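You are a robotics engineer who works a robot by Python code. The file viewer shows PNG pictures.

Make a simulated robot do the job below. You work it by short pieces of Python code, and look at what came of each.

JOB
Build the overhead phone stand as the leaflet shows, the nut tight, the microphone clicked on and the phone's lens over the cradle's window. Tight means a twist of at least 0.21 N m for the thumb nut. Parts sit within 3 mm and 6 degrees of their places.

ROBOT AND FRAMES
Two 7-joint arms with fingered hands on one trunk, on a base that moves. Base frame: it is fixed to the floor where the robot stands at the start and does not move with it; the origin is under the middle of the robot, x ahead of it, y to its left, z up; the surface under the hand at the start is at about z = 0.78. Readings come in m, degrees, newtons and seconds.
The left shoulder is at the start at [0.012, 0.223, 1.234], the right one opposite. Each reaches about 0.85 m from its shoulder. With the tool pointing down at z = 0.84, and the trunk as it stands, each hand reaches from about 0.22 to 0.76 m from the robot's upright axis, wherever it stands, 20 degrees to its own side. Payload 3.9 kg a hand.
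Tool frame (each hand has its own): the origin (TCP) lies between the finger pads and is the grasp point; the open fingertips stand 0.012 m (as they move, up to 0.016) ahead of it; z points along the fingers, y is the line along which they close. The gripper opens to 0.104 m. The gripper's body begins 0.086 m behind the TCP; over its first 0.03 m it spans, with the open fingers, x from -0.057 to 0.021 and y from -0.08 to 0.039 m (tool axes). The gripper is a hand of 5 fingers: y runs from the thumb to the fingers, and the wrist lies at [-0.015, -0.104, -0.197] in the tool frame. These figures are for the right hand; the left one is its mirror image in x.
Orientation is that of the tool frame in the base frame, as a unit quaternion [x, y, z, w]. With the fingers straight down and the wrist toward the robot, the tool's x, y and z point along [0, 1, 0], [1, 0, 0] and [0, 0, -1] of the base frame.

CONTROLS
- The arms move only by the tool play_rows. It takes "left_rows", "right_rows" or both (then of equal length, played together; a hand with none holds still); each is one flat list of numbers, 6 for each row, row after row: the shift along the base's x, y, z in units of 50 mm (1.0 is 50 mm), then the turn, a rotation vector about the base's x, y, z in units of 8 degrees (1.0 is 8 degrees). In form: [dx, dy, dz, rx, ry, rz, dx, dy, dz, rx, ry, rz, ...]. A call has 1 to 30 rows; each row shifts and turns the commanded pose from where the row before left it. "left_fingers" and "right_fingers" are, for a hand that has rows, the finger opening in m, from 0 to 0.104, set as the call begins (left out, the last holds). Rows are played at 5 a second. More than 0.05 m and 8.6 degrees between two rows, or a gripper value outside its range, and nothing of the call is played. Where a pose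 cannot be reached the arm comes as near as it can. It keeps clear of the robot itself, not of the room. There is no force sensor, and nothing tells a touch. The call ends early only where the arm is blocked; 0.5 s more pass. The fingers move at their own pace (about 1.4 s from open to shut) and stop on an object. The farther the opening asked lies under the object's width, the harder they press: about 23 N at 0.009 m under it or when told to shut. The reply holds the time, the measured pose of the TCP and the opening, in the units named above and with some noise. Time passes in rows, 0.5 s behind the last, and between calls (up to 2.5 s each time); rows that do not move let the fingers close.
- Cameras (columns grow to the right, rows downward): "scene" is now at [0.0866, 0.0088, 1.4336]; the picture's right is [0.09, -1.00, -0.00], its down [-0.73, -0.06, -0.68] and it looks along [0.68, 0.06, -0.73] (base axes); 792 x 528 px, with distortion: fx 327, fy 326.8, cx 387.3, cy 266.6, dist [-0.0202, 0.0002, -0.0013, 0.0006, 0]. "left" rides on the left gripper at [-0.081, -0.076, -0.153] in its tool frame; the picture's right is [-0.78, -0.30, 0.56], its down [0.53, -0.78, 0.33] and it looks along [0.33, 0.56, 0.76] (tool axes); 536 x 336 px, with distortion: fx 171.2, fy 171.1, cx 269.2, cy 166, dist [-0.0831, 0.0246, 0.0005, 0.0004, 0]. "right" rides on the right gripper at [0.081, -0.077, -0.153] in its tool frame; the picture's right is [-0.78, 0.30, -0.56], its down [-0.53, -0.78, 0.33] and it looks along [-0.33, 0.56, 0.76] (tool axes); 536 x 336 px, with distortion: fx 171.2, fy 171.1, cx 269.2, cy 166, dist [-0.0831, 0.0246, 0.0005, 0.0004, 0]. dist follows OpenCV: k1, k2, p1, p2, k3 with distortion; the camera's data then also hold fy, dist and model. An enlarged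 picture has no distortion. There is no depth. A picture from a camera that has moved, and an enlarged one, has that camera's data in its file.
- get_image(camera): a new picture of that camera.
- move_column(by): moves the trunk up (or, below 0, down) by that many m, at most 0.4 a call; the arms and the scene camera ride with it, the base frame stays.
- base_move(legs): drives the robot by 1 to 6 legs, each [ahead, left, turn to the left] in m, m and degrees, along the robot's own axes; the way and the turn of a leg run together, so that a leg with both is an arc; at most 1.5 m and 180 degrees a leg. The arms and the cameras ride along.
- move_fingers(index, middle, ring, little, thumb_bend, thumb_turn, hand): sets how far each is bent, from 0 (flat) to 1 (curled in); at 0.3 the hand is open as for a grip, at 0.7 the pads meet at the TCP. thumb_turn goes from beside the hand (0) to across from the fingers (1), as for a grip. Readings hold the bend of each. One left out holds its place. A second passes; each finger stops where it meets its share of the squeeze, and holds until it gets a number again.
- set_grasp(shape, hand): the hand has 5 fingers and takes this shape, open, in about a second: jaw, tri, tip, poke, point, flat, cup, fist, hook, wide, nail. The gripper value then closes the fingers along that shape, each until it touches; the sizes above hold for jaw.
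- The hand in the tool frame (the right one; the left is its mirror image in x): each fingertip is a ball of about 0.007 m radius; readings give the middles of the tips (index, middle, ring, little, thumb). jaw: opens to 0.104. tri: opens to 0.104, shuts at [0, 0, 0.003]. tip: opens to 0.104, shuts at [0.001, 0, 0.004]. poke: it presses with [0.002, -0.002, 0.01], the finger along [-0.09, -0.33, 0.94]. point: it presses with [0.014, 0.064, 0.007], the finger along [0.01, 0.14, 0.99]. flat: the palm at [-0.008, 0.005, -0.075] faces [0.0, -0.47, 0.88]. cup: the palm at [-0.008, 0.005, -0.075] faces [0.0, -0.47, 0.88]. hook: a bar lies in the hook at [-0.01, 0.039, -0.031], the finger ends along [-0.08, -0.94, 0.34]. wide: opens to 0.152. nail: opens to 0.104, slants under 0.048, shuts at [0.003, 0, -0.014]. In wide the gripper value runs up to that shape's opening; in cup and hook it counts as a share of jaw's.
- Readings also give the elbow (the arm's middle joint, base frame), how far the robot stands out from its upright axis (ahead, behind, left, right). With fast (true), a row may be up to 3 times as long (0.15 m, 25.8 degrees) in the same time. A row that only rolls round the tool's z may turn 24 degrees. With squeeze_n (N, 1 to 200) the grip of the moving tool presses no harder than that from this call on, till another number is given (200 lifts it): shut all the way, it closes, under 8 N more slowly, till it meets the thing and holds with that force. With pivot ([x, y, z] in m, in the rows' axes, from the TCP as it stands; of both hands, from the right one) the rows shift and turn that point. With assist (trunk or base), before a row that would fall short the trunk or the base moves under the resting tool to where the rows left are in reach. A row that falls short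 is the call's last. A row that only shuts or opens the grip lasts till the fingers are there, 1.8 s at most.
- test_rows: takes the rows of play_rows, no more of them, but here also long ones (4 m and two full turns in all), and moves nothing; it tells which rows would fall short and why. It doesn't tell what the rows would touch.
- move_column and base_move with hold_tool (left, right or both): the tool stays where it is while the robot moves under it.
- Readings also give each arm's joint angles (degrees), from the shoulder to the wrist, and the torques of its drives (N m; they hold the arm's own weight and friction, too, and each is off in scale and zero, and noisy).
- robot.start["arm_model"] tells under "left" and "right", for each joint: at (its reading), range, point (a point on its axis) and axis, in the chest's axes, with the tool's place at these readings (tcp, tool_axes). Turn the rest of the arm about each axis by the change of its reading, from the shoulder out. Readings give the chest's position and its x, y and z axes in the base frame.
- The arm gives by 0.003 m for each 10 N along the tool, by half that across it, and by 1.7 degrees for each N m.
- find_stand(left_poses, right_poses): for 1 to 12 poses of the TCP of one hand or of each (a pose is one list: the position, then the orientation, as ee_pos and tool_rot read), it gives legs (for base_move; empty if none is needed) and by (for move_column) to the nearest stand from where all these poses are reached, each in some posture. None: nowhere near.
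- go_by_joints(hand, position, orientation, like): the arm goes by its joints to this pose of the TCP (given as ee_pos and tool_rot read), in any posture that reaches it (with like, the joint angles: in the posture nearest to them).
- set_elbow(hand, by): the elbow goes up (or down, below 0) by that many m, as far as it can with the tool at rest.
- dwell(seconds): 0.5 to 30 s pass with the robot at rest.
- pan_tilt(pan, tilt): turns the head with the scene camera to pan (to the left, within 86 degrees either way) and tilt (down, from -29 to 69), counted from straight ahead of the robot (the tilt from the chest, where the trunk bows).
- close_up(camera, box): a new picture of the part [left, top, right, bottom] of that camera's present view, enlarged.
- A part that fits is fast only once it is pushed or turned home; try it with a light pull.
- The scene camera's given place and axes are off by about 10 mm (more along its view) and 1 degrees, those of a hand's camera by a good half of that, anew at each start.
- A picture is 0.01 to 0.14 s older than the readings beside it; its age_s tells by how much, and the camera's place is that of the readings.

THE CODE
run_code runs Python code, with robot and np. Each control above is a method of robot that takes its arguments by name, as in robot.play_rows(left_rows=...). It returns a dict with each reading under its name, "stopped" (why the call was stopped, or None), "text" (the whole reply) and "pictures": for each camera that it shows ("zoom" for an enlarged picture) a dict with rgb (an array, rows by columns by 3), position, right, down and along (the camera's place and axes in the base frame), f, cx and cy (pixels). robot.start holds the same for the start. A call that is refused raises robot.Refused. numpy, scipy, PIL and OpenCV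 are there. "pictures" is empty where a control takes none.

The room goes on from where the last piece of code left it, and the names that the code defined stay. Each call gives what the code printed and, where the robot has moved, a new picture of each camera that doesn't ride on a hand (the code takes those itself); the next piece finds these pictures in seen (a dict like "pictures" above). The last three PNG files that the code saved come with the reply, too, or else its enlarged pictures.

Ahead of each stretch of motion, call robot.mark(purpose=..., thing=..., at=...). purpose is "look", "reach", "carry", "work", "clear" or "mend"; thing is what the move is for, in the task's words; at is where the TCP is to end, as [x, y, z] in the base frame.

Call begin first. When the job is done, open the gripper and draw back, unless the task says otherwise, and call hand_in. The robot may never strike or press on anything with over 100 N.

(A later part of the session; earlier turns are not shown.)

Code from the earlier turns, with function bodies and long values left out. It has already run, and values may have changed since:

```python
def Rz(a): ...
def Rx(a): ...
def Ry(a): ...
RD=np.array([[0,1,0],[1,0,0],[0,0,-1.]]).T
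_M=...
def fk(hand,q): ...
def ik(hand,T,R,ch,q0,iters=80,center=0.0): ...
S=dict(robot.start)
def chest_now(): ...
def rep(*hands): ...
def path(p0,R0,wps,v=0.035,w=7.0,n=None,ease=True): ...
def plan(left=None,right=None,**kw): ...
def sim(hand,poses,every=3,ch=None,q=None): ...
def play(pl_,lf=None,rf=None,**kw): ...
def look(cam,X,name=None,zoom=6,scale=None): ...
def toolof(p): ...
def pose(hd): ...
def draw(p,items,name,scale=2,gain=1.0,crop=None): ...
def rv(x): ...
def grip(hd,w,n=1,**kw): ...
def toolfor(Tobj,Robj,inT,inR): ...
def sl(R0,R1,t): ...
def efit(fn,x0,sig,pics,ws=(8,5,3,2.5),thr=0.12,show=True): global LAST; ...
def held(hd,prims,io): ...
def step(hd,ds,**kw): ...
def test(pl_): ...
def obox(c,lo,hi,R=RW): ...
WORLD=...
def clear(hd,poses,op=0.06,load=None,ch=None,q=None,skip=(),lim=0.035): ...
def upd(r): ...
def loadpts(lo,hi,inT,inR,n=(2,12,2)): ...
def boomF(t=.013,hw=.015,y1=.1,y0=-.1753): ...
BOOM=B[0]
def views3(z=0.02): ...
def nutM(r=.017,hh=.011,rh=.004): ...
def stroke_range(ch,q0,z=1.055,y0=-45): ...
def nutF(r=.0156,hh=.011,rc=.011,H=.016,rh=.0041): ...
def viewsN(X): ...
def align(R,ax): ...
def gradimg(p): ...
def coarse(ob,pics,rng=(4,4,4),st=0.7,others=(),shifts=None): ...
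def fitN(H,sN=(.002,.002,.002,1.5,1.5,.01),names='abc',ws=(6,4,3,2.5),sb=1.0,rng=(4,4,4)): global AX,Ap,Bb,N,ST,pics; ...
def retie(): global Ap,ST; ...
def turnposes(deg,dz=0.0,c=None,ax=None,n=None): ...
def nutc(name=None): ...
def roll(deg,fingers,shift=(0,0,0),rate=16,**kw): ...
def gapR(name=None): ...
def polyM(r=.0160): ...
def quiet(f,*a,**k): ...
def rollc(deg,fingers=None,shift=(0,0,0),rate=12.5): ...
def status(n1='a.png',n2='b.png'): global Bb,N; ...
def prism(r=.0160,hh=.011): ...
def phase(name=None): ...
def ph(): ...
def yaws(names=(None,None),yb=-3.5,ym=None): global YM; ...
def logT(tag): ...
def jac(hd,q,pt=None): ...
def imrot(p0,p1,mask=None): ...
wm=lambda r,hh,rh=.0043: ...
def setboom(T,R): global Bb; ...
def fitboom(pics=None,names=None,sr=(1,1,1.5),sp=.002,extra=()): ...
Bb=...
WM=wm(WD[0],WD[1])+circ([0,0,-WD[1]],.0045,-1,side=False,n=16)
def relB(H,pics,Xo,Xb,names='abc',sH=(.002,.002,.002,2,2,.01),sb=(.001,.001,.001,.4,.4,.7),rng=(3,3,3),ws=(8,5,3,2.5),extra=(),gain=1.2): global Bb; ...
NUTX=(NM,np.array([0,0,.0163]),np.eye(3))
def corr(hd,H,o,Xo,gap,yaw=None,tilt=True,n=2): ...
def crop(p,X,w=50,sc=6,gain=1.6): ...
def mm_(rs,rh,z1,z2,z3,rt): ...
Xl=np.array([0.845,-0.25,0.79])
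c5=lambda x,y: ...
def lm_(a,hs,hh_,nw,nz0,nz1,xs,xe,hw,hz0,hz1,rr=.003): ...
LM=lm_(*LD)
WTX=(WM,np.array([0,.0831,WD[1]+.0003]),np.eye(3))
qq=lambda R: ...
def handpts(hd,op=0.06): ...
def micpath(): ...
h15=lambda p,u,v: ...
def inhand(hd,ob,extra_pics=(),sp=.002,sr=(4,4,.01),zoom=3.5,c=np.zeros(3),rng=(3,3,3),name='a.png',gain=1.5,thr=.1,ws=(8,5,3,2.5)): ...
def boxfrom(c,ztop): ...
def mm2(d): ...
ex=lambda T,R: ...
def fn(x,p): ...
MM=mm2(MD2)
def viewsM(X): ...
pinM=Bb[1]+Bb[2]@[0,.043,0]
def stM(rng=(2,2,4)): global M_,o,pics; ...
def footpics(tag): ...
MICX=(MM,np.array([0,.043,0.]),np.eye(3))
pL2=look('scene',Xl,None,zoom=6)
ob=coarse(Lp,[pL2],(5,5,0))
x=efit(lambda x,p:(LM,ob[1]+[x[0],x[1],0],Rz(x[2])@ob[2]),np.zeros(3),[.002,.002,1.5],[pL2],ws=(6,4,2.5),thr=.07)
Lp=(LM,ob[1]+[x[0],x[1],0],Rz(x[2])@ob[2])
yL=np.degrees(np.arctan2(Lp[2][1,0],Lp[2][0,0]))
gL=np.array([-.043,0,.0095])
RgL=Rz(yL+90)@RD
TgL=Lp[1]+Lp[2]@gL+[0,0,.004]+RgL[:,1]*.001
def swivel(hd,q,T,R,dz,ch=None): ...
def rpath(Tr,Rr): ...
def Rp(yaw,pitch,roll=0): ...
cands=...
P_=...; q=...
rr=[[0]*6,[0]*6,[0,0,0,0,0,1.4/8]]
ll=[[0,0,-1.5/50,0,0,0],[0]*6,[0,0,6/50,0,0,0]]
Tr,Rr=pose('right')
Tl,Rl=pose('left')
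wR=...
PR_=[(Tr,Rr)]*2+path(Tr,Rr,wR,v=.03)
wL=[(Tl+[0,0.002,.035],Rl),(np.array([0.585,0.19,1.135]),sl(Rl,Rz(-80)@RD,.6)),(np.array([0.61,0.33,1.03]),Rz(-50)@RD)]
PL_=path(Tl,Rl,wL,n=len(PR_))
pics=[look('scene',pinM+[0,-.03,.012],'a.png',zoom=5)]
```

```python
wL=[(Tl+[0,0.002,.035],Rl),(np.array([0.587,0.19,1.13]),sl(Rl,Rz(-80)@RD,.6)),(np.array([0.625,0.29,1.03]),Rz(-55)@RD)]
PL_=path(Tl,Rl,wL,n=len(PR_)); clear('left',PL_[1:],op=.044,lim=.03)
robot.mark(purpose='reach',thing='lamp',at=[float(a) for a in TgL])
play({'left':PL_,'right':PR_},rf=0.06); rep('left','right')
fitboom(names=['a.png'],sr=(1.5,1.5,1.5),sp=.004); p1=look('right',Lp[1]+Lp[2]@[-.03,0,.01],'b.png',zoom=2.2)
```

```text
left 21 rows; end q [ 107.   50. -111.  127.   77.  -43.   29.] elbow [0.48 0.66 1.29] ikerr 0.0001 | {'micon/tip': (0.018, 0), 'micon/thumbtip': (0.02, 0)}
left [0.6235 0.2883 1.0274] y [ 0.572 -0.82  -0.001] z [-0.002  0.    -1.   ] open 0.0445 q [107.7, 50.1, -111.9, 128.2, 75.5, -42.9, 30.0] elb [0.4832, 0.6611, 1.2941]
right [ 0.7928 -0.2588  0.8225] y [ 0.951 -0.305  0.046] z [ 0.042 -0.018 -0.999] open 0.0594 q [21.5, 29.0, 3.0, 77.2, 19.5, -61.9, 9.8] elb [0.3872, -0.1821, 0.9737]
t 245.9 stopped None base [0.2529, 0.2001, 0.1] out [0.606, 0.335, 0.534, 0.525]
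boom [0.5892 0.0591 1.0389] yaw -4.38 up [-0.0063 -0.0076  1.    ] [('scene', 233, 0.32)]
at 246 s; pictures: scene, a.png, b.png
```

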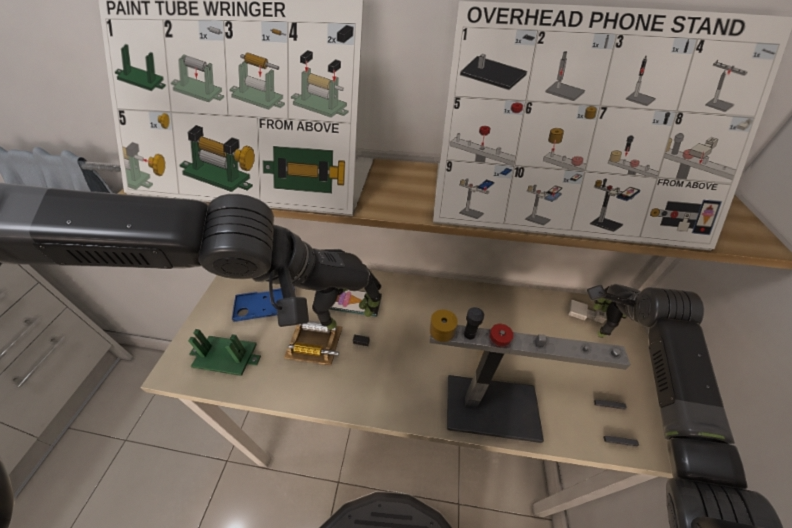

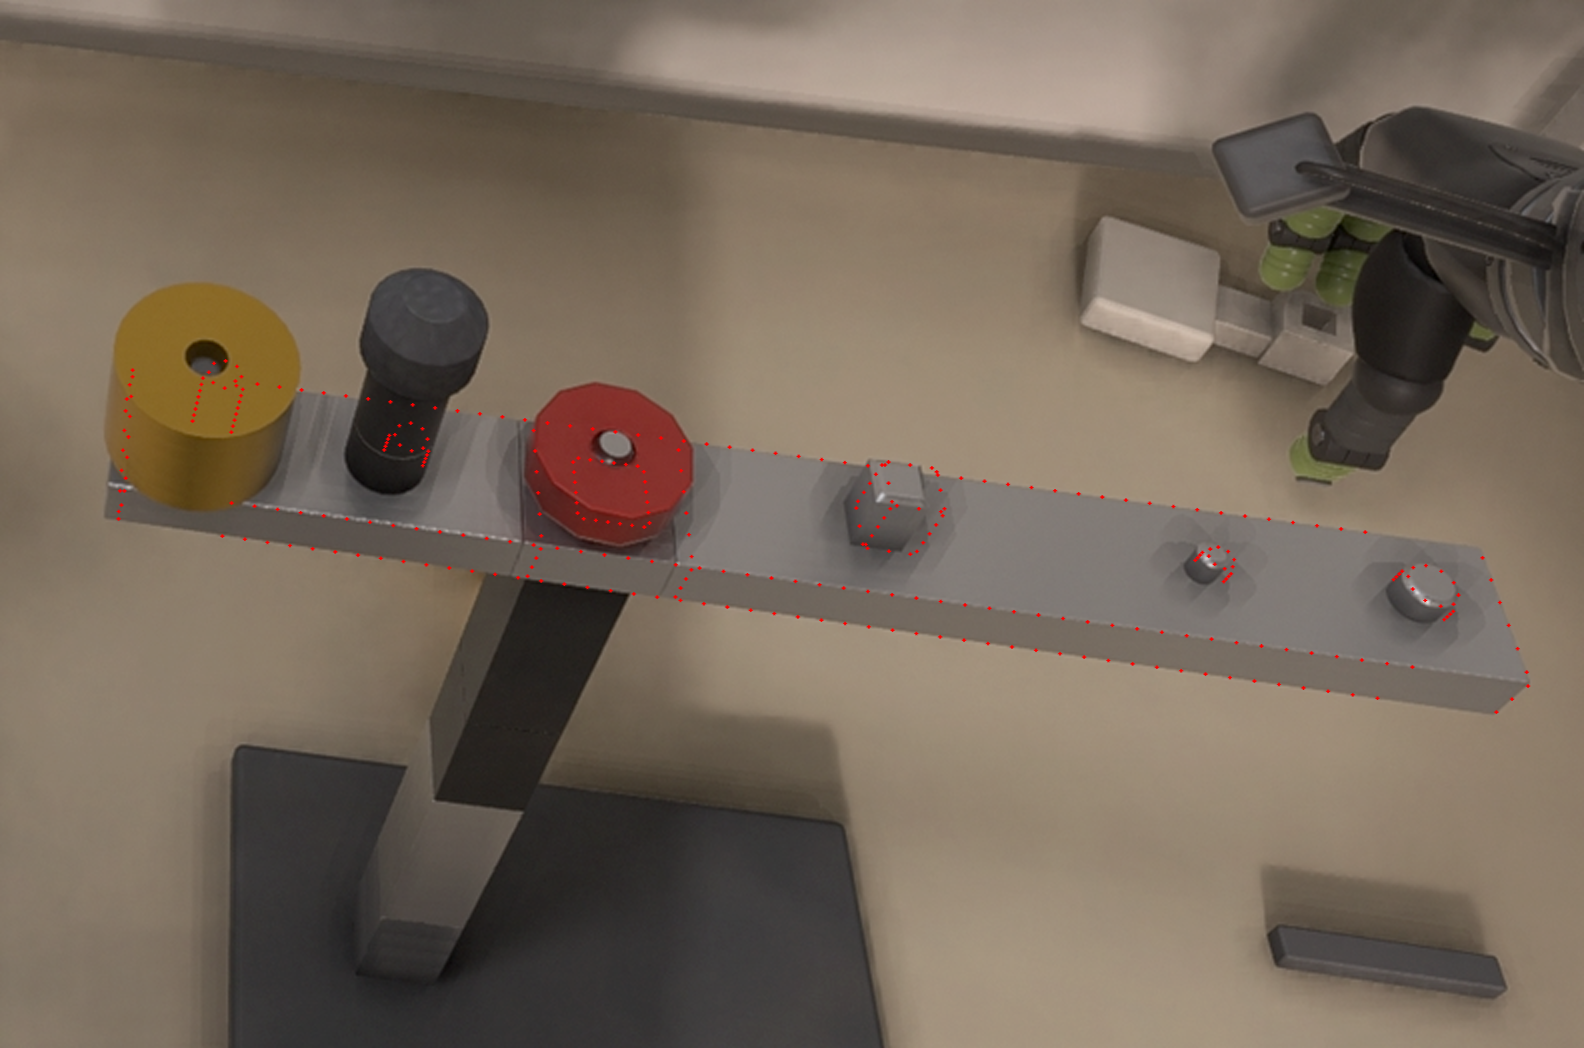

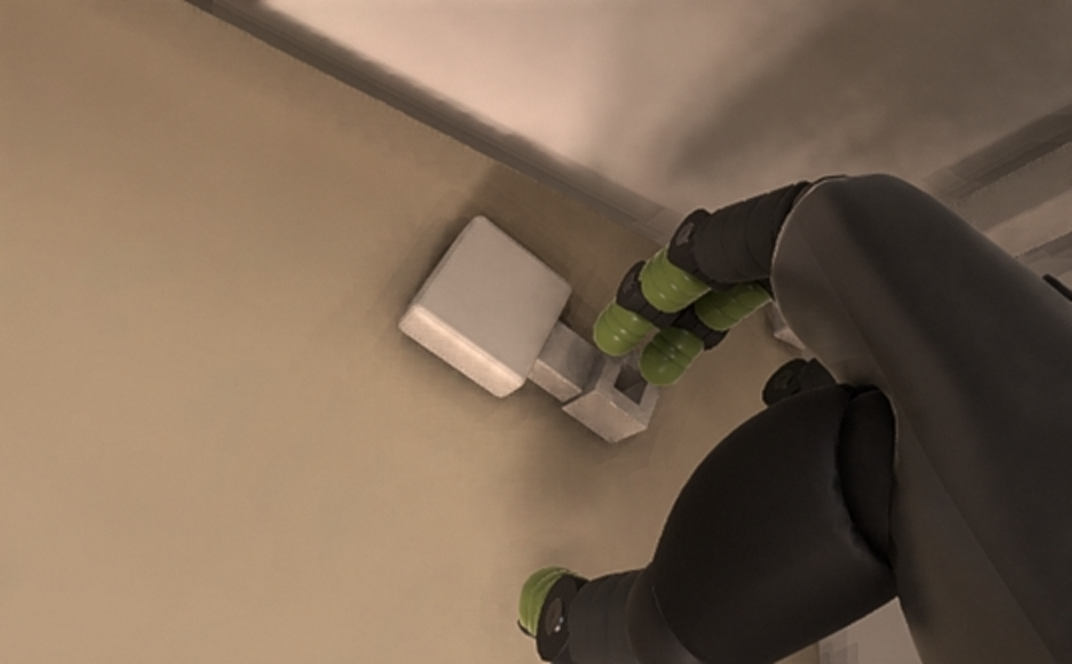

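```python
EX=[NUTX,WTX,MICX]
def setboom(T,R):
    global Bb
    Bb=(BOOM,np.array(T),R)
    for k in ('boom','sq','pinW','pinM','weight','micon','lampon','cradleon'):
        if k in WORLD: WORLD[k]=(Bb[1],R,WORLD[k][2],WORLD[k][3])
    WORLD['stud']=(Bb[1],R,np.array([-.016,-.016,0]),np.array([.016,.016,.017]))
def withex(T,R): return [(BOOM,T,R)]+[(e[0],T+R@e[1],R@e[2]) for e in EX]
def fitboom(pics=None,names=None,sr=(1,1,1.5),sp=.002,rng=(3,5,0),ws=(10,6,4,2.5)):
    pics=pics or [look('scene',Bb[1]+[0,-0.035,0.01],None,zoom=3.3)]; T0_=Bb[1]
    if rng:
        ob=coarse((WM,Bb[1]+Bb[2]@WTX[1],Bb[2]),pics[:1],rng); T0_=ob[1]-Bb[2]@WTX[1]
    x=efit(lambda x,p:withex(T0_+x[:3],rv(x[3:6])@Bb[2]),np.zeros(6),np.r_[sp,sp,.0005,sr],pics,ws=ws,show=False)
    T,R=T0_+x[:3],rv(x[3:6])@Bb[2]; setboom(T,R)
    print('boom',T,'yaw %.2f'%np.degrees(np.arctan2(R[1,0],R[0,0])),'up',R[:,2],LAST)
    if names:
        for p,nm in zip(pics,names): draw(p,withex(T,R),nm,scale=2,gain=1.3)
fitboom(names=['a.png'])
ob=coarse(Lp,[p1],(5,5,0)); x=efit(lambda x,p:(LM,ob[1]+x[:3],Rz(x[3])@ob[2]),np.zeros(4),[.002,.002,.001,1],[p1],ws=(6,4,2.5),thr=.07); Lr=(LM,ob[1]+x[:3],Rz(x[3])@ob[2]); yL=np.degrees(np.arctan2(Lr[2][1,0],Lr[2][0,0])); print(Lr[1],yL)
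draw(p1,[Lr],'b.png',gain=1.2)
RgL=Rz(yL+90)@RD; TgL=Lr[1]+Lr[2]@gL+[0,0,.004]+RgL[:,1]*.001; Tr,Rr=pose('right'); print(TgL)
P_=path(Tr,Rr,[(TgL+[-.008,-.002,.026],RgL),(TgL+[0,0,.016],RgL),(TgL,RgL)],v=.01); clear('right',P_,op=.06,lim=.04)
```

```text
coarse [0.5 4.1 0. ]
boom [0.5896 0.0624 1.0388] yaw -5.45 up [0.0024 0.0189 0.9998] [('scene', 521, 0.32)]
coarse [-2.2  0.6  0. ]
fit [('right', 195, 0.32)] sd [0.0003 0.0003 0.0005 0.2778]
[ 0.8253 -0.2814  0.7813] -111.1386918464343
[ 0.8417 -0.2417  0.7948]
right 9 rows; end q [ 33.  24.  -2.  59.  13. -57.  12.] elbow [ 0.44 -0.15  0.99] ikerr 0.0002 | {'shelf/wrist': (0.024, 4), 'table/tip': (-0.0, 8), 'table/thumbtip': (0.001, 8), 'back/pip': (0.011, 8), 'back/pipM': (0.014, 6), 'back/dip': (0.018, 8), 'boom/forearm': (0.025, 6), 'back/tip': (0.025, 8), 'back/mcp': (0.029, 6), 'table/dip': (0.014, 8), 'table/curl': (0.033, 8), 'table/pip': (0.029, 8), 'table/thumb': (0.03, 8), 'table/pipM': (0.039, 8)}
at 246 s; pictures: a.png, b.png
```

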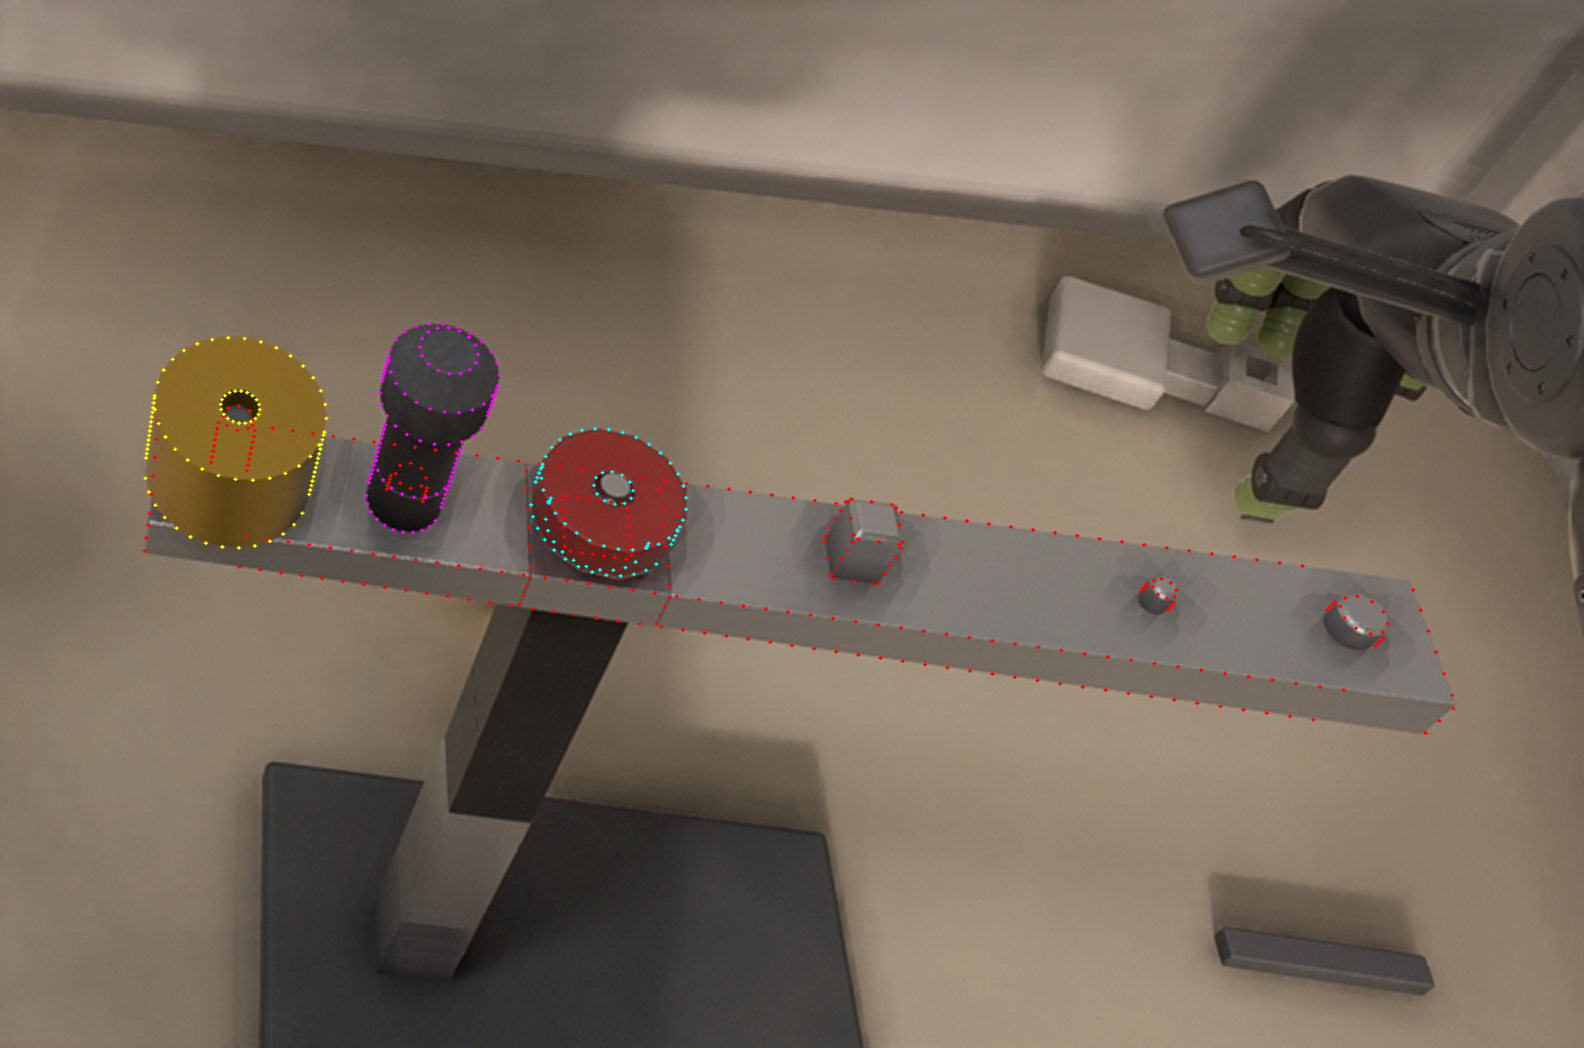

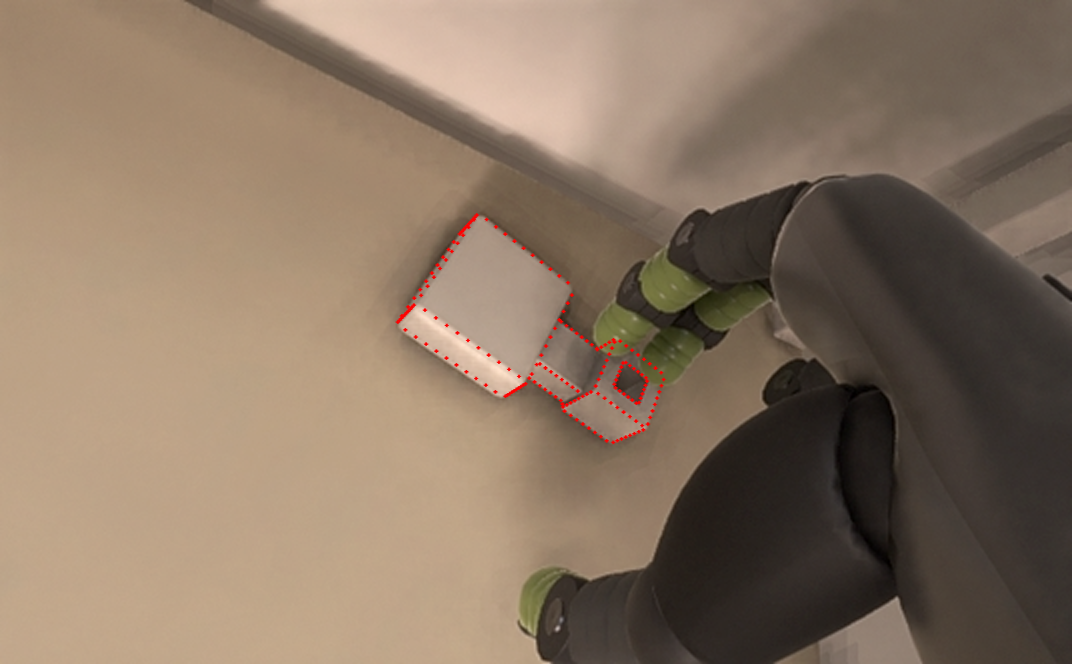

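```python
pl_=plan(right=[(TgL+[-.008,-.002,.027],RgL),(TgL+[0,0,.019],RgL)],v=.025); play(pl_); rep('right')
p1=look('right',Lr[1]+Lr[2]@[-.03,0,.01],None,zoom=2.5)
ob=coarse(Lr,[p1],(4,4,0)); x=efit(lambda x,p:(LM,ob[1]+x[:3],Rz(x[3])@ob[2]),np.zeros(4),[.002,.002,.002,1],[p1],ws=(6,4,2.5),thr=.07); Lr=(LM,ob[1]+x[:3],Rz(x[3])@ob[2]); yL=np.degrees(np.arctan2(Lr[2][1,0],Lr[2][0,0])); print(Lr[1],yL)
draw(p1,[Lr],'b.png',gain=1.2); Th,Rh=toolof(p1); print(Rh.T@(Lr[1]+Lr[2]@gL-Th)*1000,np.degrees(np.arctan2(Rh[1,1],Rh[0,1]))-90-yL,S['right_ee_pos'],S['right_fingertips'])
```

```text
right [ 0.8448 -0.242   0.8149] y [ 0.931 -0.365  0.006] z [ 0.005 -0.003 -1.   ] open 0.0594 q [33.4, 24.3, -1.3, 62.4, 13.2, -60.3, 12.9] elb [0.4462, -0.1544, 0.9943]
t 247.7 stopped None base [0.2529, 0.2001, 0.1] out [0.656, 0.335, 0.534, 0.509]
coarse [ 1.6 -0.5  0. ]
fit [('right', 132, 0.44)] sd [0.0002 0.0003 0.0007 0.2336]
[ 0.827  -0.2821  0.7811] -111.79279620045236
[-0.8583 -1.7665 24.2766] 0.37994690936588427 [0.8449, -0.2423, 0.8145] [[0.0091, 0.0374, 0.0043], [-0.0096, 0.0363, 0.0039], [-0.0254, -0.0068, -0.0548], [-0.0361, -0.0081, -0.0618], [0.0, -0.0383, 0.0031]]
at 248 s; pictures: scene, b.png
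```

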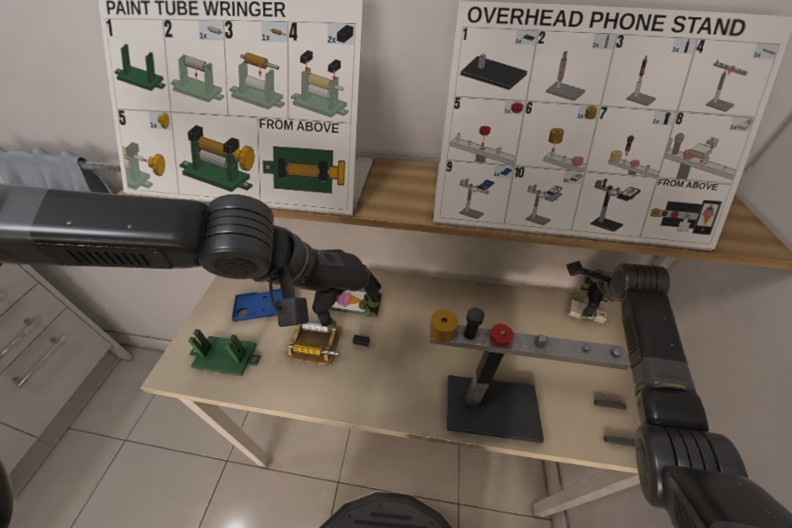

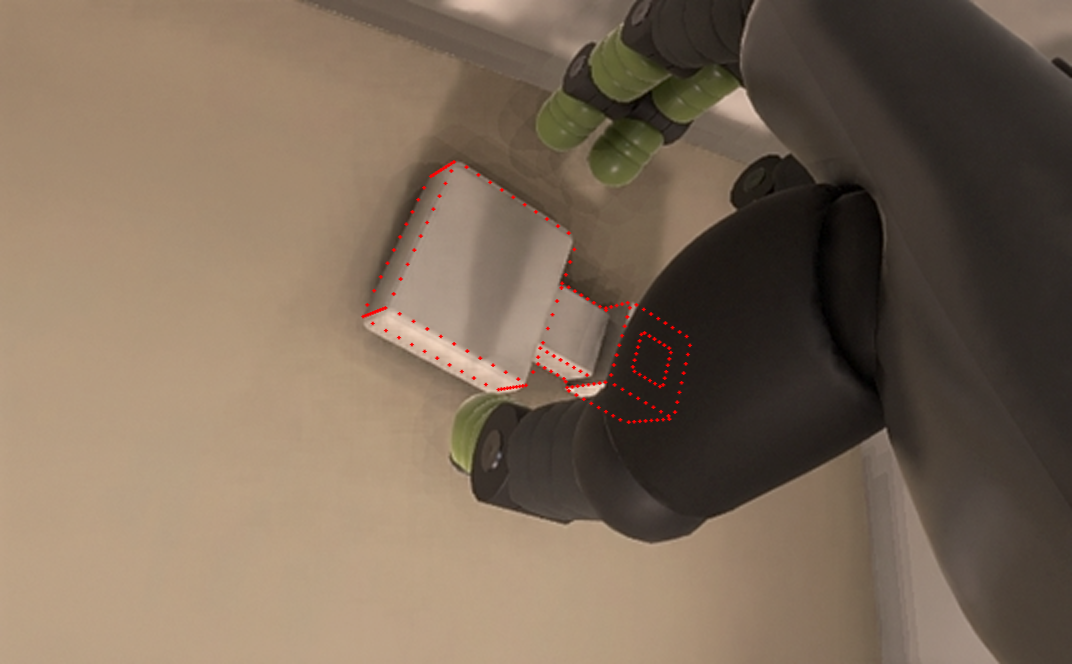

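```python
d=Rh@np.array([-0.9,-0.9,0]); step('right',[(d[0],d[1],-12,0,0,-.3),(0,0,-8)]); grip('right',0.0,squeeze_n=16); rep('right'); print(S['right_fingertips'])
robot.mark(purpose='carry',thing='lamp',at=[0.542,0.01,1.054])
step('right',[(0,0,6),(-6,-3,12)]); rep('right')
Th,Rh=pose('right'); Rl0=Rh@RgL.T@Lr[2]; L_=(LM,Th+Rh@np.array([0,-.001,.004])-Rl0@gL,Rl0)
L_,ioL=inhand('right',L_,[('scene',6)],c=gL,sr=(3,3,2),zoom=2.8,gain=1.2,thr=.07)
```

```text
right [ 0.8441 -0.2417  0.7946] y [ 0.931 -0.364  0.004] z [ 0.003 -0.003 -1.   ] open 0.0391 q [33.2, 23.8, -1.5, 59.0, 13.0, -56.8, 12.5] elb [0.4427, -0.1539, 0.9936]
t 249.8 stopped None base [0.2529, 0.2001, 0.1] out [0.65, 0.335, 0.534, 0.51]
[[0.0095, 0.0253, 0.0042], [-0.0083, 0.0252, 0.004], [-0.0257, -0.0063, -0.0565], [-0.0372, -0.0081, -0.0632], [0.0005, -0.0291, 0.0031]]
right [ 0.8377 -0.2461  0.8121] y [ 0.93  -0.366  0.005] z [ 0.005 -0.002 -1.   ] open 0.0369 q [31.8, 24.9, -0.7, 63.9, 13.7, -60.5, 12.8] elb [0.4373, -0.1599, 0.9921]
t 250.9 stopped None base [0.2529, 0.2001, 0.1] out [0.642, 0.335, 0.534, 0.513]
coarse [-0.9  0.5 -2.3]
[('right', 117, 0.69), ('scene', 179, 0.34)] [ 0.  -0.3 -0.8] [-0.28  0.83  0.84] [ 0.5 -0.4  1.4]
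point in tool [-0.2 -1.9  7. ] up [0.0099 0.0064 0.9999] up in tool [ 0.0099  0.0117 -0.9999]
at 251 s; pictures: scene, a.png, b.png
```

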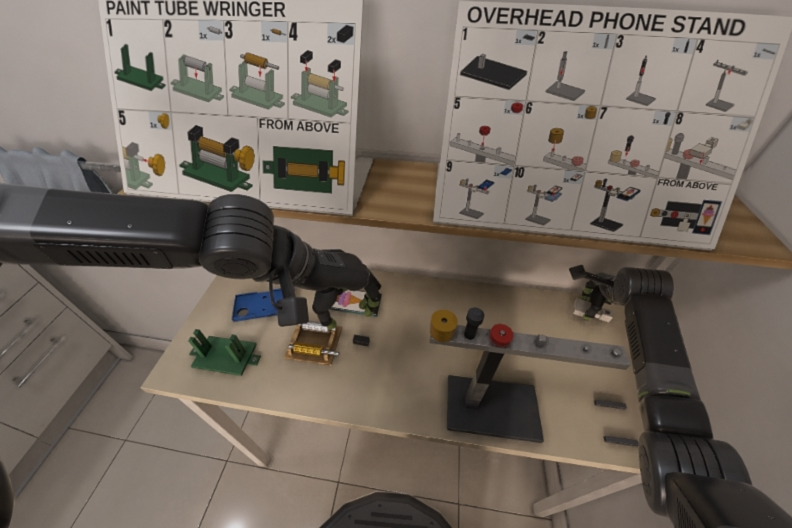

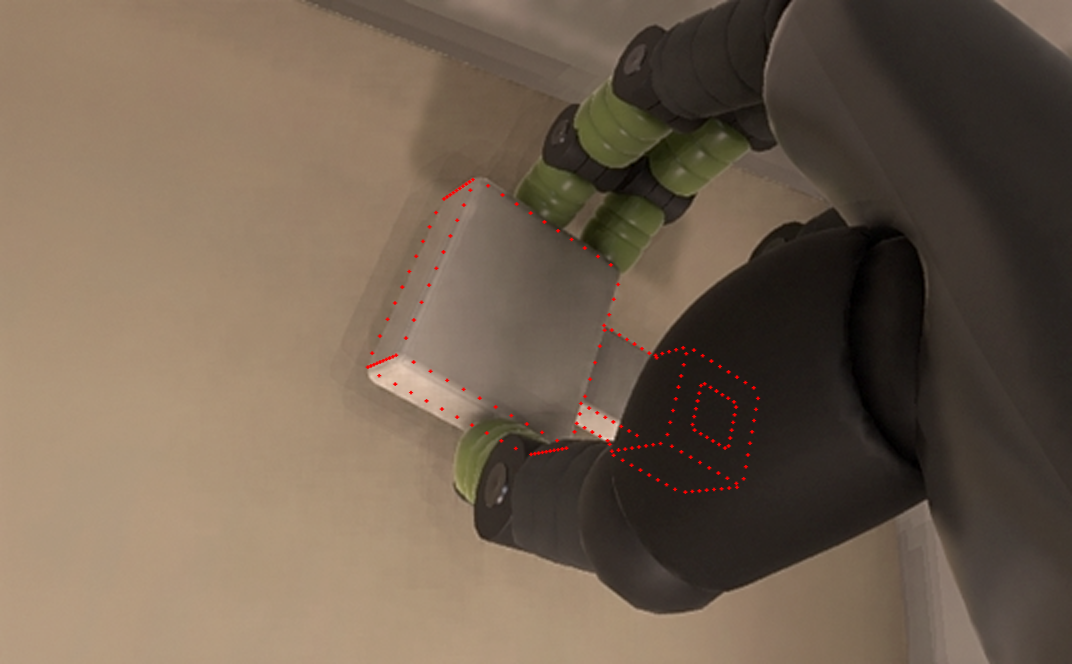

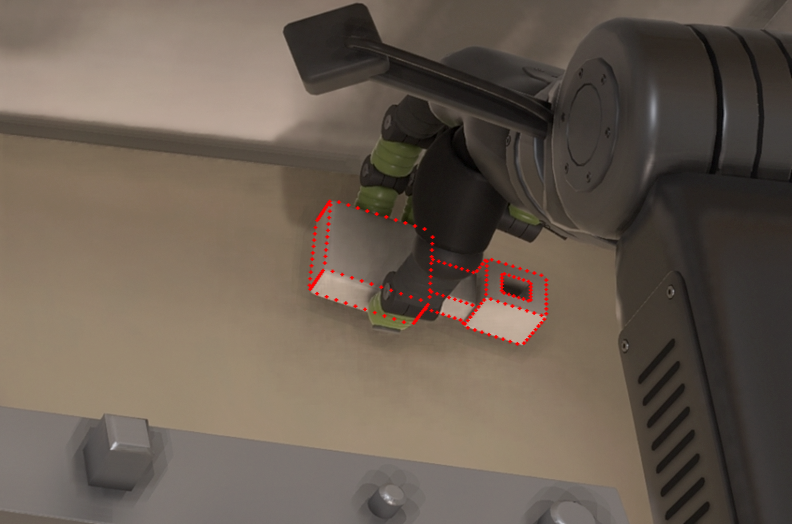

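```python
LLi=np.vstack([loadpts([-.07,-.021,0],[-.03,.021,.017],*ioL,n=(2,2,2)),loadpts([-.011,-.011,0],[.011,.011,.02],*ioL,n=(2,2,2))])
Tr,Rr=pose('right'); db=np.array([-.053,.04,0]); ch2=(chest_now()[0]+db,chest_now()[1])
w1=[(np.array([0.78,-0.262,0.825]),Rp(-16,5)),(np.array([0.705,-0.285,0.86]),Rp(-8,18))]
P1=path(Tr,Rr,w1,v=.03); q1=clear('right',P1,op=.04,load=LLi,lim=.04)
peg=Bb[1]+Bb[2]@[0,-.055,0]; TwL,RwL=toolfor(peg+Bb[2][:,2]*(.0168+.014),Bb[2],*ioL); print(peg,TwL,RwL)
Tm_,Rm_=P1[-1][0]+db,P1[-1][1]; clear('right',[(Tm_,Rm_)],op=.04,load=LLi,lim=.05,ch=ch2,q=q1)
w2=[(np.array([0.625,-0.24,0.98]),Rp(0,28)),(np.array([0.605,-0.205,1.095]),Rp(12,30)),(np.array([0.565,-0.09,1.115]),Rp(55,14)),(TwL+[0,-.008,.014],RwL),(TwL,RwL)]
P2=path(Tm_,Rm_,w2,v=.03); q2=clear('right',P2,op=.04,load=LLi,lim=.045,ch=ch2,q=q1); sim('right',P2,2,ch=ch2,q=q1)
```

```text
right 7 rows; end q [ -7.  37.  17.  99.  38. -46.  -0.] elbow [ 0.25 -0.22  0.97] ikerr 0.0 | {'shelf/wrist': (0.033, 0), 'back/pip': (0.033, 0), 'back/pipM': (0.036, 0), 'table/tip': (0.02, 0), 'table/dip': (0.034, 0), 'table/thumbtip': (0.02, 0), 'table/load': (0.014, 0), 'boom/forearm': (0.039, 0)}
[0.5844 0.0076 1.0399] [0.5418 0.0144 1.0872] [[-0.9951  0.0982 -0.0111]
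 [ 0.0983  0.9951 -0.0063]
 [ 0.0104 -0.0074 -0.9999]]
right 1 rows; end q [ -7.  37.  17.  99.  38. -46.  -0.] elbow [ 0.2  -0.18  0.97] ikerr 0.0 | {'boom/cam': (0.033, 0), 'bars/thumbtip': (0.049, 0), 'bars/load': (0.048, 0)}
right 22 rows; end q [-31. 120.  28. 118. 143. -50. -61.] elbow [ 0.31 -0.26  1.37] ikerr 0.0002 | {'boom/cam': (0.028, 1), 'doorframe/elbow': (-0.036, 16), 'wall/elbow': (-0.016, 16), 'doorframe/forearm': (-0.002, 15), 'wall/forearm': (0.018, 15), 'sq/tip': (0.038, 21), 'sq/load': (0.016, 21), 'stud/tip': (0.025, 21), 'stud/load': (0.027, 21), 'boom/load': (0.031, 21), 'stud/dip': (0.036, 21), 'boom/tip': (0.039, 21), 'boom/thumbtip': (0.044, 21), 'sq/thumbtip': (0.043, 21), 'micon/pip': (0.04, 21), 'micon/pipM': (0.042, 21)}
0 [ 0.648 -0.245  0.874] [ -8.  38.  19. 101.  40. -46.  -1.] err 0.0 elbow [ 0.19 -0.19  0.98] wrist [ 0.48 -0.24  1.03]
2 [ 0.635 -0.243  0.931] [-14.  41.  25. 109.  49. -46.  -3.] err 0.0 elbow [ 0.17 -0.21  1.  ] wrist [ 0.46 -0.25  1.07]
4 [ 0.624 -0.239  0.987] [-18.  45.  33. 114.  58. -46.  -6.] err 0.0 elbow [ 0.15 -0.22  1.02] wrist [ 0.44 -0.26  1.11]
6 [ 0.614 -0.226  1.054] [-20.  51.  40. 118.  69. -52.  -7.] err 0.0 elbow [ 0.16 -0.24  1.04] wrist [ 0.43 -0.26  1.18]
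8 [ 0.605 -0.204  1.095] [-19.  54.  45. 120.  77. -56.  -9.] err 0.0 elbow [ 0.16 -0.26  1.06] wrist [ 0.42 -0.26  1.21]
10 [ 0.593 -0.177  1.105] [-18.  60.  44. 118.  90. -62. -19.] err 0.0 elbow [ 0.18 -0.27  1.09] wrist [ 0.44 -0.26  1.24]
12 [ 0.581 -0.141  1.112] [-16.  67.  40. 116. 101. -66. -25.] err 0.0 elbow [ 0.19 -0.29  1.12] wrist [ 0.46 -0.25  1.26]
14 [ 0.569 -0.103  1.115] [-12.  75.  31. 116. 111. -67. -32.] err 0.0001 elbow [ 0.21 -0.3   1.16] wrist [ 0.48 -0.23  1.28]
16 [ 0.557 -0.064  1.114] [ -8.  91.  19. 116. 125. -61. -42.] err 0.0 elbow [ 0.23 -0.31  1.24] wrist [ 0.51 -0.19  1.29]
18 [ 0.546 -0.022  1.109] [-20. 110.  21. 118. 139. -53. -55.] err 0.0001 elbow [ 0.27 -0.29  1.34] wrist [ 0.53 -0.14  1.3 ]
20 [0.542 0.01  1.098] [-29. 119.  28. 117. 144. -52. -61.] err 0.0 elbow [ 0.31 -0.26  1.37] wrist [ 0.55 -0.09  1.3 ]
21 [0.542 0.014 1.087] [-31. 120.  28. 118. 143. -50. -61.] err 0.0 elbow [ 0.31 -0.26  1.37] wrist [ 0.55 -0.09  1.29]
at 251 s; pictures: none, as the robot has not moved
```

```python
def trial(bx,by,w1,dz=0,show=False):
    P1=path(Tr,Rr,w1,v=.03); q1=quiet(clear,'right',P1,op=.04,load=LLi,lim=.04) if False else None
    q=np.array(S['right_joint angles'])
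    for T,R in P1: q,e,pts=ik('right',T,R,chest_now(),q)
    db=np.array([bx-.2529,by-.2001,0]); ch2=(chest_now()[0]+db,chest_now()[1]); Tm_,Rm_=P1[-1][0]+db,P1[-1][1]
    if dz: q,el=swivel('right',q,Tm_,Rm_,dz,ch2); print('  lowered',q.round(0),el)
    w2=[(np.array([0.575,-0.225,1.0]),Rp(5,24)),(np.array([0.565,-0.18,1.095]),Rp(22,24)),(np.array([0.55,-0.075,1.112]),Rp(60,10)),(TwL+[0,-.008,.014],RwL),(TwL,RwL)]
    P2=[(Tm_,Rm_)]+path(Tm_,Rm_,w2,v=.03); print(bx,by,dz,Tm_); q2=clear('right',P2,op=.04,load=LLi,lim=.04,ch=ch2,q=q,skip=('stud','micon','sq'))
    if show: sim('right',P2,3,ch=ch2,q=q)
w1=[(np.array([0.78,-0.262,0.825]),Rp(-16,5)),(np.array([0.70,-0.295,0.87]),Rp(-2,20))]
for a in ((.20,.24,-.03),(.20,.25,-.06),(.14,.27,0),(.12,.27,0),(.14,.29,0),(.10,.25,0)): trial(a[0],a[1],w1,a[2])
```

```text
lowered [ -5.  32.  26.  97.  50. -50. -20.] [ 0.2014 -0.1634  0.961 ]
0.2 0.24 -0.03 [ 0.6471 -0.2551  0.87  ]
right 22 rows; end q [ 49.  60. -27. 118. 105. -91. -32.] elbow [ 0.35 -0.26  1.13] ikerr 0.0002 | {'doorframe/elbow': (-0.032, 16), 'wall/elbow': (-0.012, 16), 'doorframe/forearm': (0.002, 16), 'wall/forearm': (0.022, 16), 'boom/tip': (0.039, 21), 'boom/load': (0.031, 21)}
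  lowered [  3.  20.  36.  97.  45. -61. -33.] [ 0.239  -0.0946  0.9314]
0.2 0.25 -0.06 [ 0.6471 -0.2451  0.87  ]
right 22 rows; end q [  40.   48.  -11.  118.   99. -106.  -31.] elbow [ 0.37 -0.21  1.08] ikerr 0.0002 | {'doorframe/elbow': (0.039, 16), 'boom/tip': (0.039, 21), 'boom/load': (0.031, 21)}
0.14 0.27 0 [ 0.5871 -0.2251  0.87  ]
right 21 rows; end q [ 55.  56. -31. 103. 103. -95. -42.] elbow [ 0.32 -0.22  1.14] ikerr 0.0002 | {'doorframe/elbow': (-0.005, 13), 'wall/elbow': (0.015, 13), 'doorframe/forearm': (0.022, 13), 'boom/tip': (0.039, 20), 'boom/load': (0.031, 20)}
0.12 0.27 0 [ 0.5671 -0.2251  0.87  ]
right 21 rows; end q [ 56.  51. -29.  98. 100. -99. -43.] elbow [ 0.32 -0.2   1.13] ikerr 0.0002 | {'doorframe/elbow': (0.005, 12), 'wall/elbow': (0.025, 12), 'doorframe/forearm': (0.029, 12), 'boom/tip': (0.039, 20), 'boom/load': (0.031, 20)}
0.14 0.29 0 [ 0.5871 -0.2051  0.87  ]
right 21 rows; end q [ 54.  58. -30. 101. 104. -96. -45.] elbow [ 0.31 -0.2   1.14] ikerr 0.0002 | {'doorframe/elbow': (0.013, 13), 'wall/elbow': (0.033, 13), 'doorframe/forearm': (0.037, 13), 'boom/tip': (0.039, 20), 'boom/load': (0.031, 20)}
0.1 0.25 0 [ 0.5471 -0.2451  0.87  ]
right 21 rows; end q [  57.   45.  -29.   95.   96. -101.  -43.] elbow [ 0.32 -0.2   1.12] ikerr 0.0002 | {'doorframe/elbow': (-0.002, 11), 'wall/elbow': (0.018, 11), 'doorframe/forearm': (0.021, 10), 'boom/tip': (0.039, 20), 'boom/load': (0.031, 20)}
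at 251 s; pictures: none, as the robot has not moved
```

```python
def trial(bx,by,w1,w2,dz=0,show=False):
    P1=path(Tr,Rr,w1,v=.03); q=np.array(S['right_joint angles'])
    for T,R in P1: q,e,pts=ik('right',T,R,chest_now(),q)
    db=np.array([bx-.2529,by-.2001,0]); ch2=(chest_now()[0]+db,chest_now()[1]); Tm_,Rm_=P1[-1][0]+db,P1[-1][1]
    if dz: q,el=swivel('right',q,Tm_,Rm_,dz,ch2); print('  lowered',q.round(0),el)
    P2=[(Tm_,Rm_)]+path(Tm_,Rm_,w2,v=.03); print(bx,by,dz,Tm_); q2=clear('right',P2,op=.04,load=LLi,lim=.045,ch=ch2,q=q,skip=('sq',))
    if show: sim('right',P2,3,ch=ch2,q=q)
wa=[(np.array([0.60,-0.235,1.0]),Rp(-8,28)),(np.array([0.585,-0.185,1.105]),Rp(-8,28)),(np.array([0.56,-0.05,1.125]),Rp(15,16)),(np.array([0.545,0.0,1.118]),Rp(55,5)),(TwL,RwL)]
for a in ((.20,.24,0),(.20,.25,-.045),(.17,.26,0),(.17,.26,-.03),(.14,.27,0)): trial(a[0],a[1],w1,wa,a[2],show=a in((.17,.26,0),))
```

```text
0.2 0.24 0 [ 0.6471 -0.2551  0.87  ]
right 26 rows; end q [ 46.  57. -23. 118. 104. -94. -32.] elbow [ 0.35 -0.25  1.12] ikerr 0.003 | {'doorframe/elbow': (-0.023, 17), 'wall/elbow': (-0.003, 17), 'doorframe/forearm': (0.02, 17), 'wall/forearm': (0.04, 17), 'stud/tip': (0.025, 25), 'stud/load': (0.027, 25), 'boom/load': (0.031, 25), 'stud/dip': (0.036, 25), 'boom/tip': (0.039, 25), 'micon/pip': (0.04, 25), 'micon/pipM': (0.042, 25), 'boom/thumbtip': (0.044, 25)}
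  lowered [ -2.  27.  30.  97.  48. -55. -26.] [ 0.2159 -0.1275  0.9455]
0.2 0.25 -0.045 [ 0.6471 -0.2451  0.87  ]
right 26 rows; end q [  39.   45.   -7.  117.   97. -109.  -30.] elbow [ 0.37 -0.2   1.06] ikerr 0.0001 | {'boom/cam': (0.04, 1), 'stud/tip': (0.025, 25), 'stud/load': (0.027, 25), 'boom/load': (0.031, 25), 'stud/dip': (0.036, 25), 'boom/tip': (0.039, 25), 'micon/pip': (0.04, 25), 'micon/pipM': (0.042, 25), 'boom/thumbtip': (0.044, 25)}
0.17 0.26 0 [ 0.6171 -0.2351  0.87  ]
right 26 rows; end q [ 48.  54. -22. 110. 102. -98. -37.] elbow [ 0.34 -0.22  1.11] ikerr 0.0001 | {'doorframe/elbow': (0.005, 16), 'wall/elbow': (0.025, 16), 'doorframe/forearm': (0.044, 16), 'stud/tip': (0.025, 25), 'stud/load': (0.027, 25), 'boom/load': (0.031, 25), 'stud/dip': (0.036, 25), 'boom/tip': (0.039, 25), 'micon/pip': (0.04, 25), 'micon/pipM': (0.042, 25), 'boom/thumbtip': (0.044, 25)}
0 [ 0.617 -0.235  0.87 ] [-10.  41.  19.  97.  52. -42. -11.] err 0.0 elbow [ 0.16 -0.18  0.99] wrist [ 0.45 -0.24  1.02]
3 [ 0.607 -0.235  0.944] [-12.  41.  27. 109.  47. -48.  -2.] err 0.0 elbow [ 0.14 -0.18  0.99] wrist [ 0.43 -0.23  1.08]
6 [ 0.596 -0.23   1.032] [-11.  43.  34. 119.  46. -58.   6.] err 0.0 elbow [ 0.15 -0.2   1.01] wrist [ 0.41 -0.22  1.16]
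9 [ 0.585 -0.184  1.105] [ -5.  50.  34. 130.  45. -71.  19.] err 0.0 elbow [ 0.18 -0.22  1.03] wrist [ 0.4  -0.17  1.23]
12 [ 0.568 -0.092  1.122] [  3.  60.  25. 135.  59. -77.  23.] err 0.0001 elbow [ 0.2  -0.25  1.08] wrist [ 0.4  -0.13  1.27]
15 [ 0.556 -0.034  1.125] [ 16.  68.  10. 133.  75. -75.  17.] err 0.0 elbow [ 0.23 -0.27  1.13] wrist [ 0.43 -0.11  1.29]
18 [ 0.548 -0.009  1.121] [ 31.  68.  -5. 126.  90. -78.  -1.] err 0.0 elbow [ 0.26 -0.27  1.14] wrist [ 0.46 -0.11  1.3 ]
21 [0.544 0.006 1.113] [ 43.  61. -15. 118.  98. -89. -19.] err 0.0 elbow [ 0.3  -0.25  1.13] wrist [ 0.51 -0.1   1.3 ]
24 [0.542 0.014 1.091] [ 47.  55. -21. 111. 102. -97. -35.] err 0.0 elbow [ 0.33 -0.23  1.11] wrist [ 0.54 -0.09  1.29]
25 [0.542 0.014 1.087] [ 48.  54. -22. 110. 102. -98. -37.] err 0.0001 elbow [ 0.34 -0.22  1.11] wrist [ 0.55 -0.09  1.29]
  lowered [ -5.  32.  26.  97.  50. -50. -20.] [ 0.1714 -0.1434  0.961 ]
0.17 0.26 -0.03 [ 0.6171 -0.2351  0.87  ]
right 26 rows; end q [  44.   47.  -13.  110.   97. -106.  -36.] elbow [ 0.35 -0.2   1.08] ikerr 0.0001 | {'stud/tip': (0.025, 25), 'stud/load': (0.027, 25), 'boom/load': (0.031, 25), 'stud/dip': (0.036, 25), 'boom/tip': (0.039, 25), 'micon/pip': (0.04, 25), 'micon/pipM': (0.042, 25), 'boom/thumbtip': (0.044, 25)}
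0.14 0.27 0 [ 0.5871 -0.2251  0.87  ]
right 26 rows; end q [  50.   49.  -21.  103.   98. -103.  -41.] elbow [ 0.33 -0.2   1.11] ikerr 0.0001 | {'doorframe/elbow': (0.031, 14), 'stud/tip': (0.025, 25), 'stud/load': (0.027, 25), 'boom/load': (0.031, 25), 'stud/dip': (0.036, 25), 'boom/tip': (0.039, 25), 'micon/pip': (0.04, 25), 'micon/pipM': (0.042, 25), 'boom/thumbtip': (0.044, 25)}
at 251 s; pictures: none, as the robot has not moved
```

```python
pl_=plan(right=w1,v=.03); clear('right',pl_['right'],op=.04,load=LLi,lim=.04); play(pl_); rep('right')
r=upd(robot.base_move(legs=[[-0.053,0.05,0]])); rep('right')
r=upd(robot.set_elbow(hand='right',by=-0.045)); rep('left','right')
fitboom(names=['a.png'],sp=.004,rng=(5,5,0))
L_,ioL=inhand('right',held('right',LM,ioL),[('scene',6)],c=gL,sr=(2,2,1.5),zoom=2.8,gain=1.2,thr=.07,name='c.png')
```

```text
right 7 rows; end q [-10.  41.  19.  97.  52. -42. -11.] elbow [ 0.24 -0.24  0.99] ikerr 0.0001 | {'shelf/wrist': (0.033, 0), 'back/pip': (0.034, 0), 'back/pipM': (0.037, 0), 'table/tip': (0.02, 0), 'table/dip': (0.034, 0), 'table/thumbtip': (0.02, 0), 'table/load': (0.014, 0), 'boom/forearm': (0.04, 0), 'wall/wrist': (0.021, 6), 'doorframe/elbow': (0.033, 6), 'wall/flange': (0.039, 6), 'wall/forearm': (0.037, 6), 'doorframe/forearm': (0.038, 6)}
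right [ 0.6981 -0.2931  0.8715] y [ 0.939 -0.038  0.342] z [ 0.342 -0.014 -0.94 ] open 0.0369 q [-9.7, 39.9, 20.4, 98.5, 50.8, -43.0, -11.1] elb [0.2407, -0.2367, 0.9869]
t 253.3 stopped None base [0.2529, 0.2001, 0.1] out [0.495, 0.337, 0.534, 0.558]
right [ 0.646  -0.2425  0.871 ] y [ 0.939 -0.037  0.341] z [ 0.341 -0.013 -0.94 ] open 0.0358 q [-9.7, 39.8, 20.3, 98.4, 50.8, -43.0, -11.1] elb [0.186, -0.1865, 0.9891]
t 255.0 stopped None base [0.1992, 0.2534, -0.2] out [0.495, 0.337, 0.534, 0.557]
left [0.5699 0.3411 1.0276] y [ 0.572 -0.82  -0.002] z [-0.002  0.001 -1.   ] open 0.0445 q [107.7, 50.1, -111.8, 128.1, 75.6, -42.9, 29.9] elb [0.4269, 0.7168, 1.2944]
right [ 0.6469 -0.2426  0.8714] y [ 0.939 -0.038  0.343] z [ 0.342 -0.013 -0.94 ] open 0.0358 q [-2.3, 26.6, 30.1, 98.3, 47.5, -54.8, -24.8] elb [0.2133, -0.1244, 0.9442]
t 255.9 stopped None base [0.1994, 0.2532, -0.2] out [0.495, 0.336, 0.534, 0.558]
coarse [ 0.6 -0.1  0. ]
boom [0.5897 0.0624 1.039 ] yaw -5.48 up [0.0037 0.0196 0.9998] [('scene', 542, 0.37)]
coarse [ 2.6 -0.9 -2.3]
[('right', 112, 0.8), ('scene', 123, 0.49)] [-1.1  0.3  0.6] [-0.6  -1.08 -1.12] [-0.1 -0.1 -0. ]
point in tool [-0.8 -1.   9.2] up [-0.348   0.0387  0.9367] up in tool [ 0.0257 -0.0073 -0.9996]
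at 256 s; pictures: scene, a.png, c.png, b.png
```

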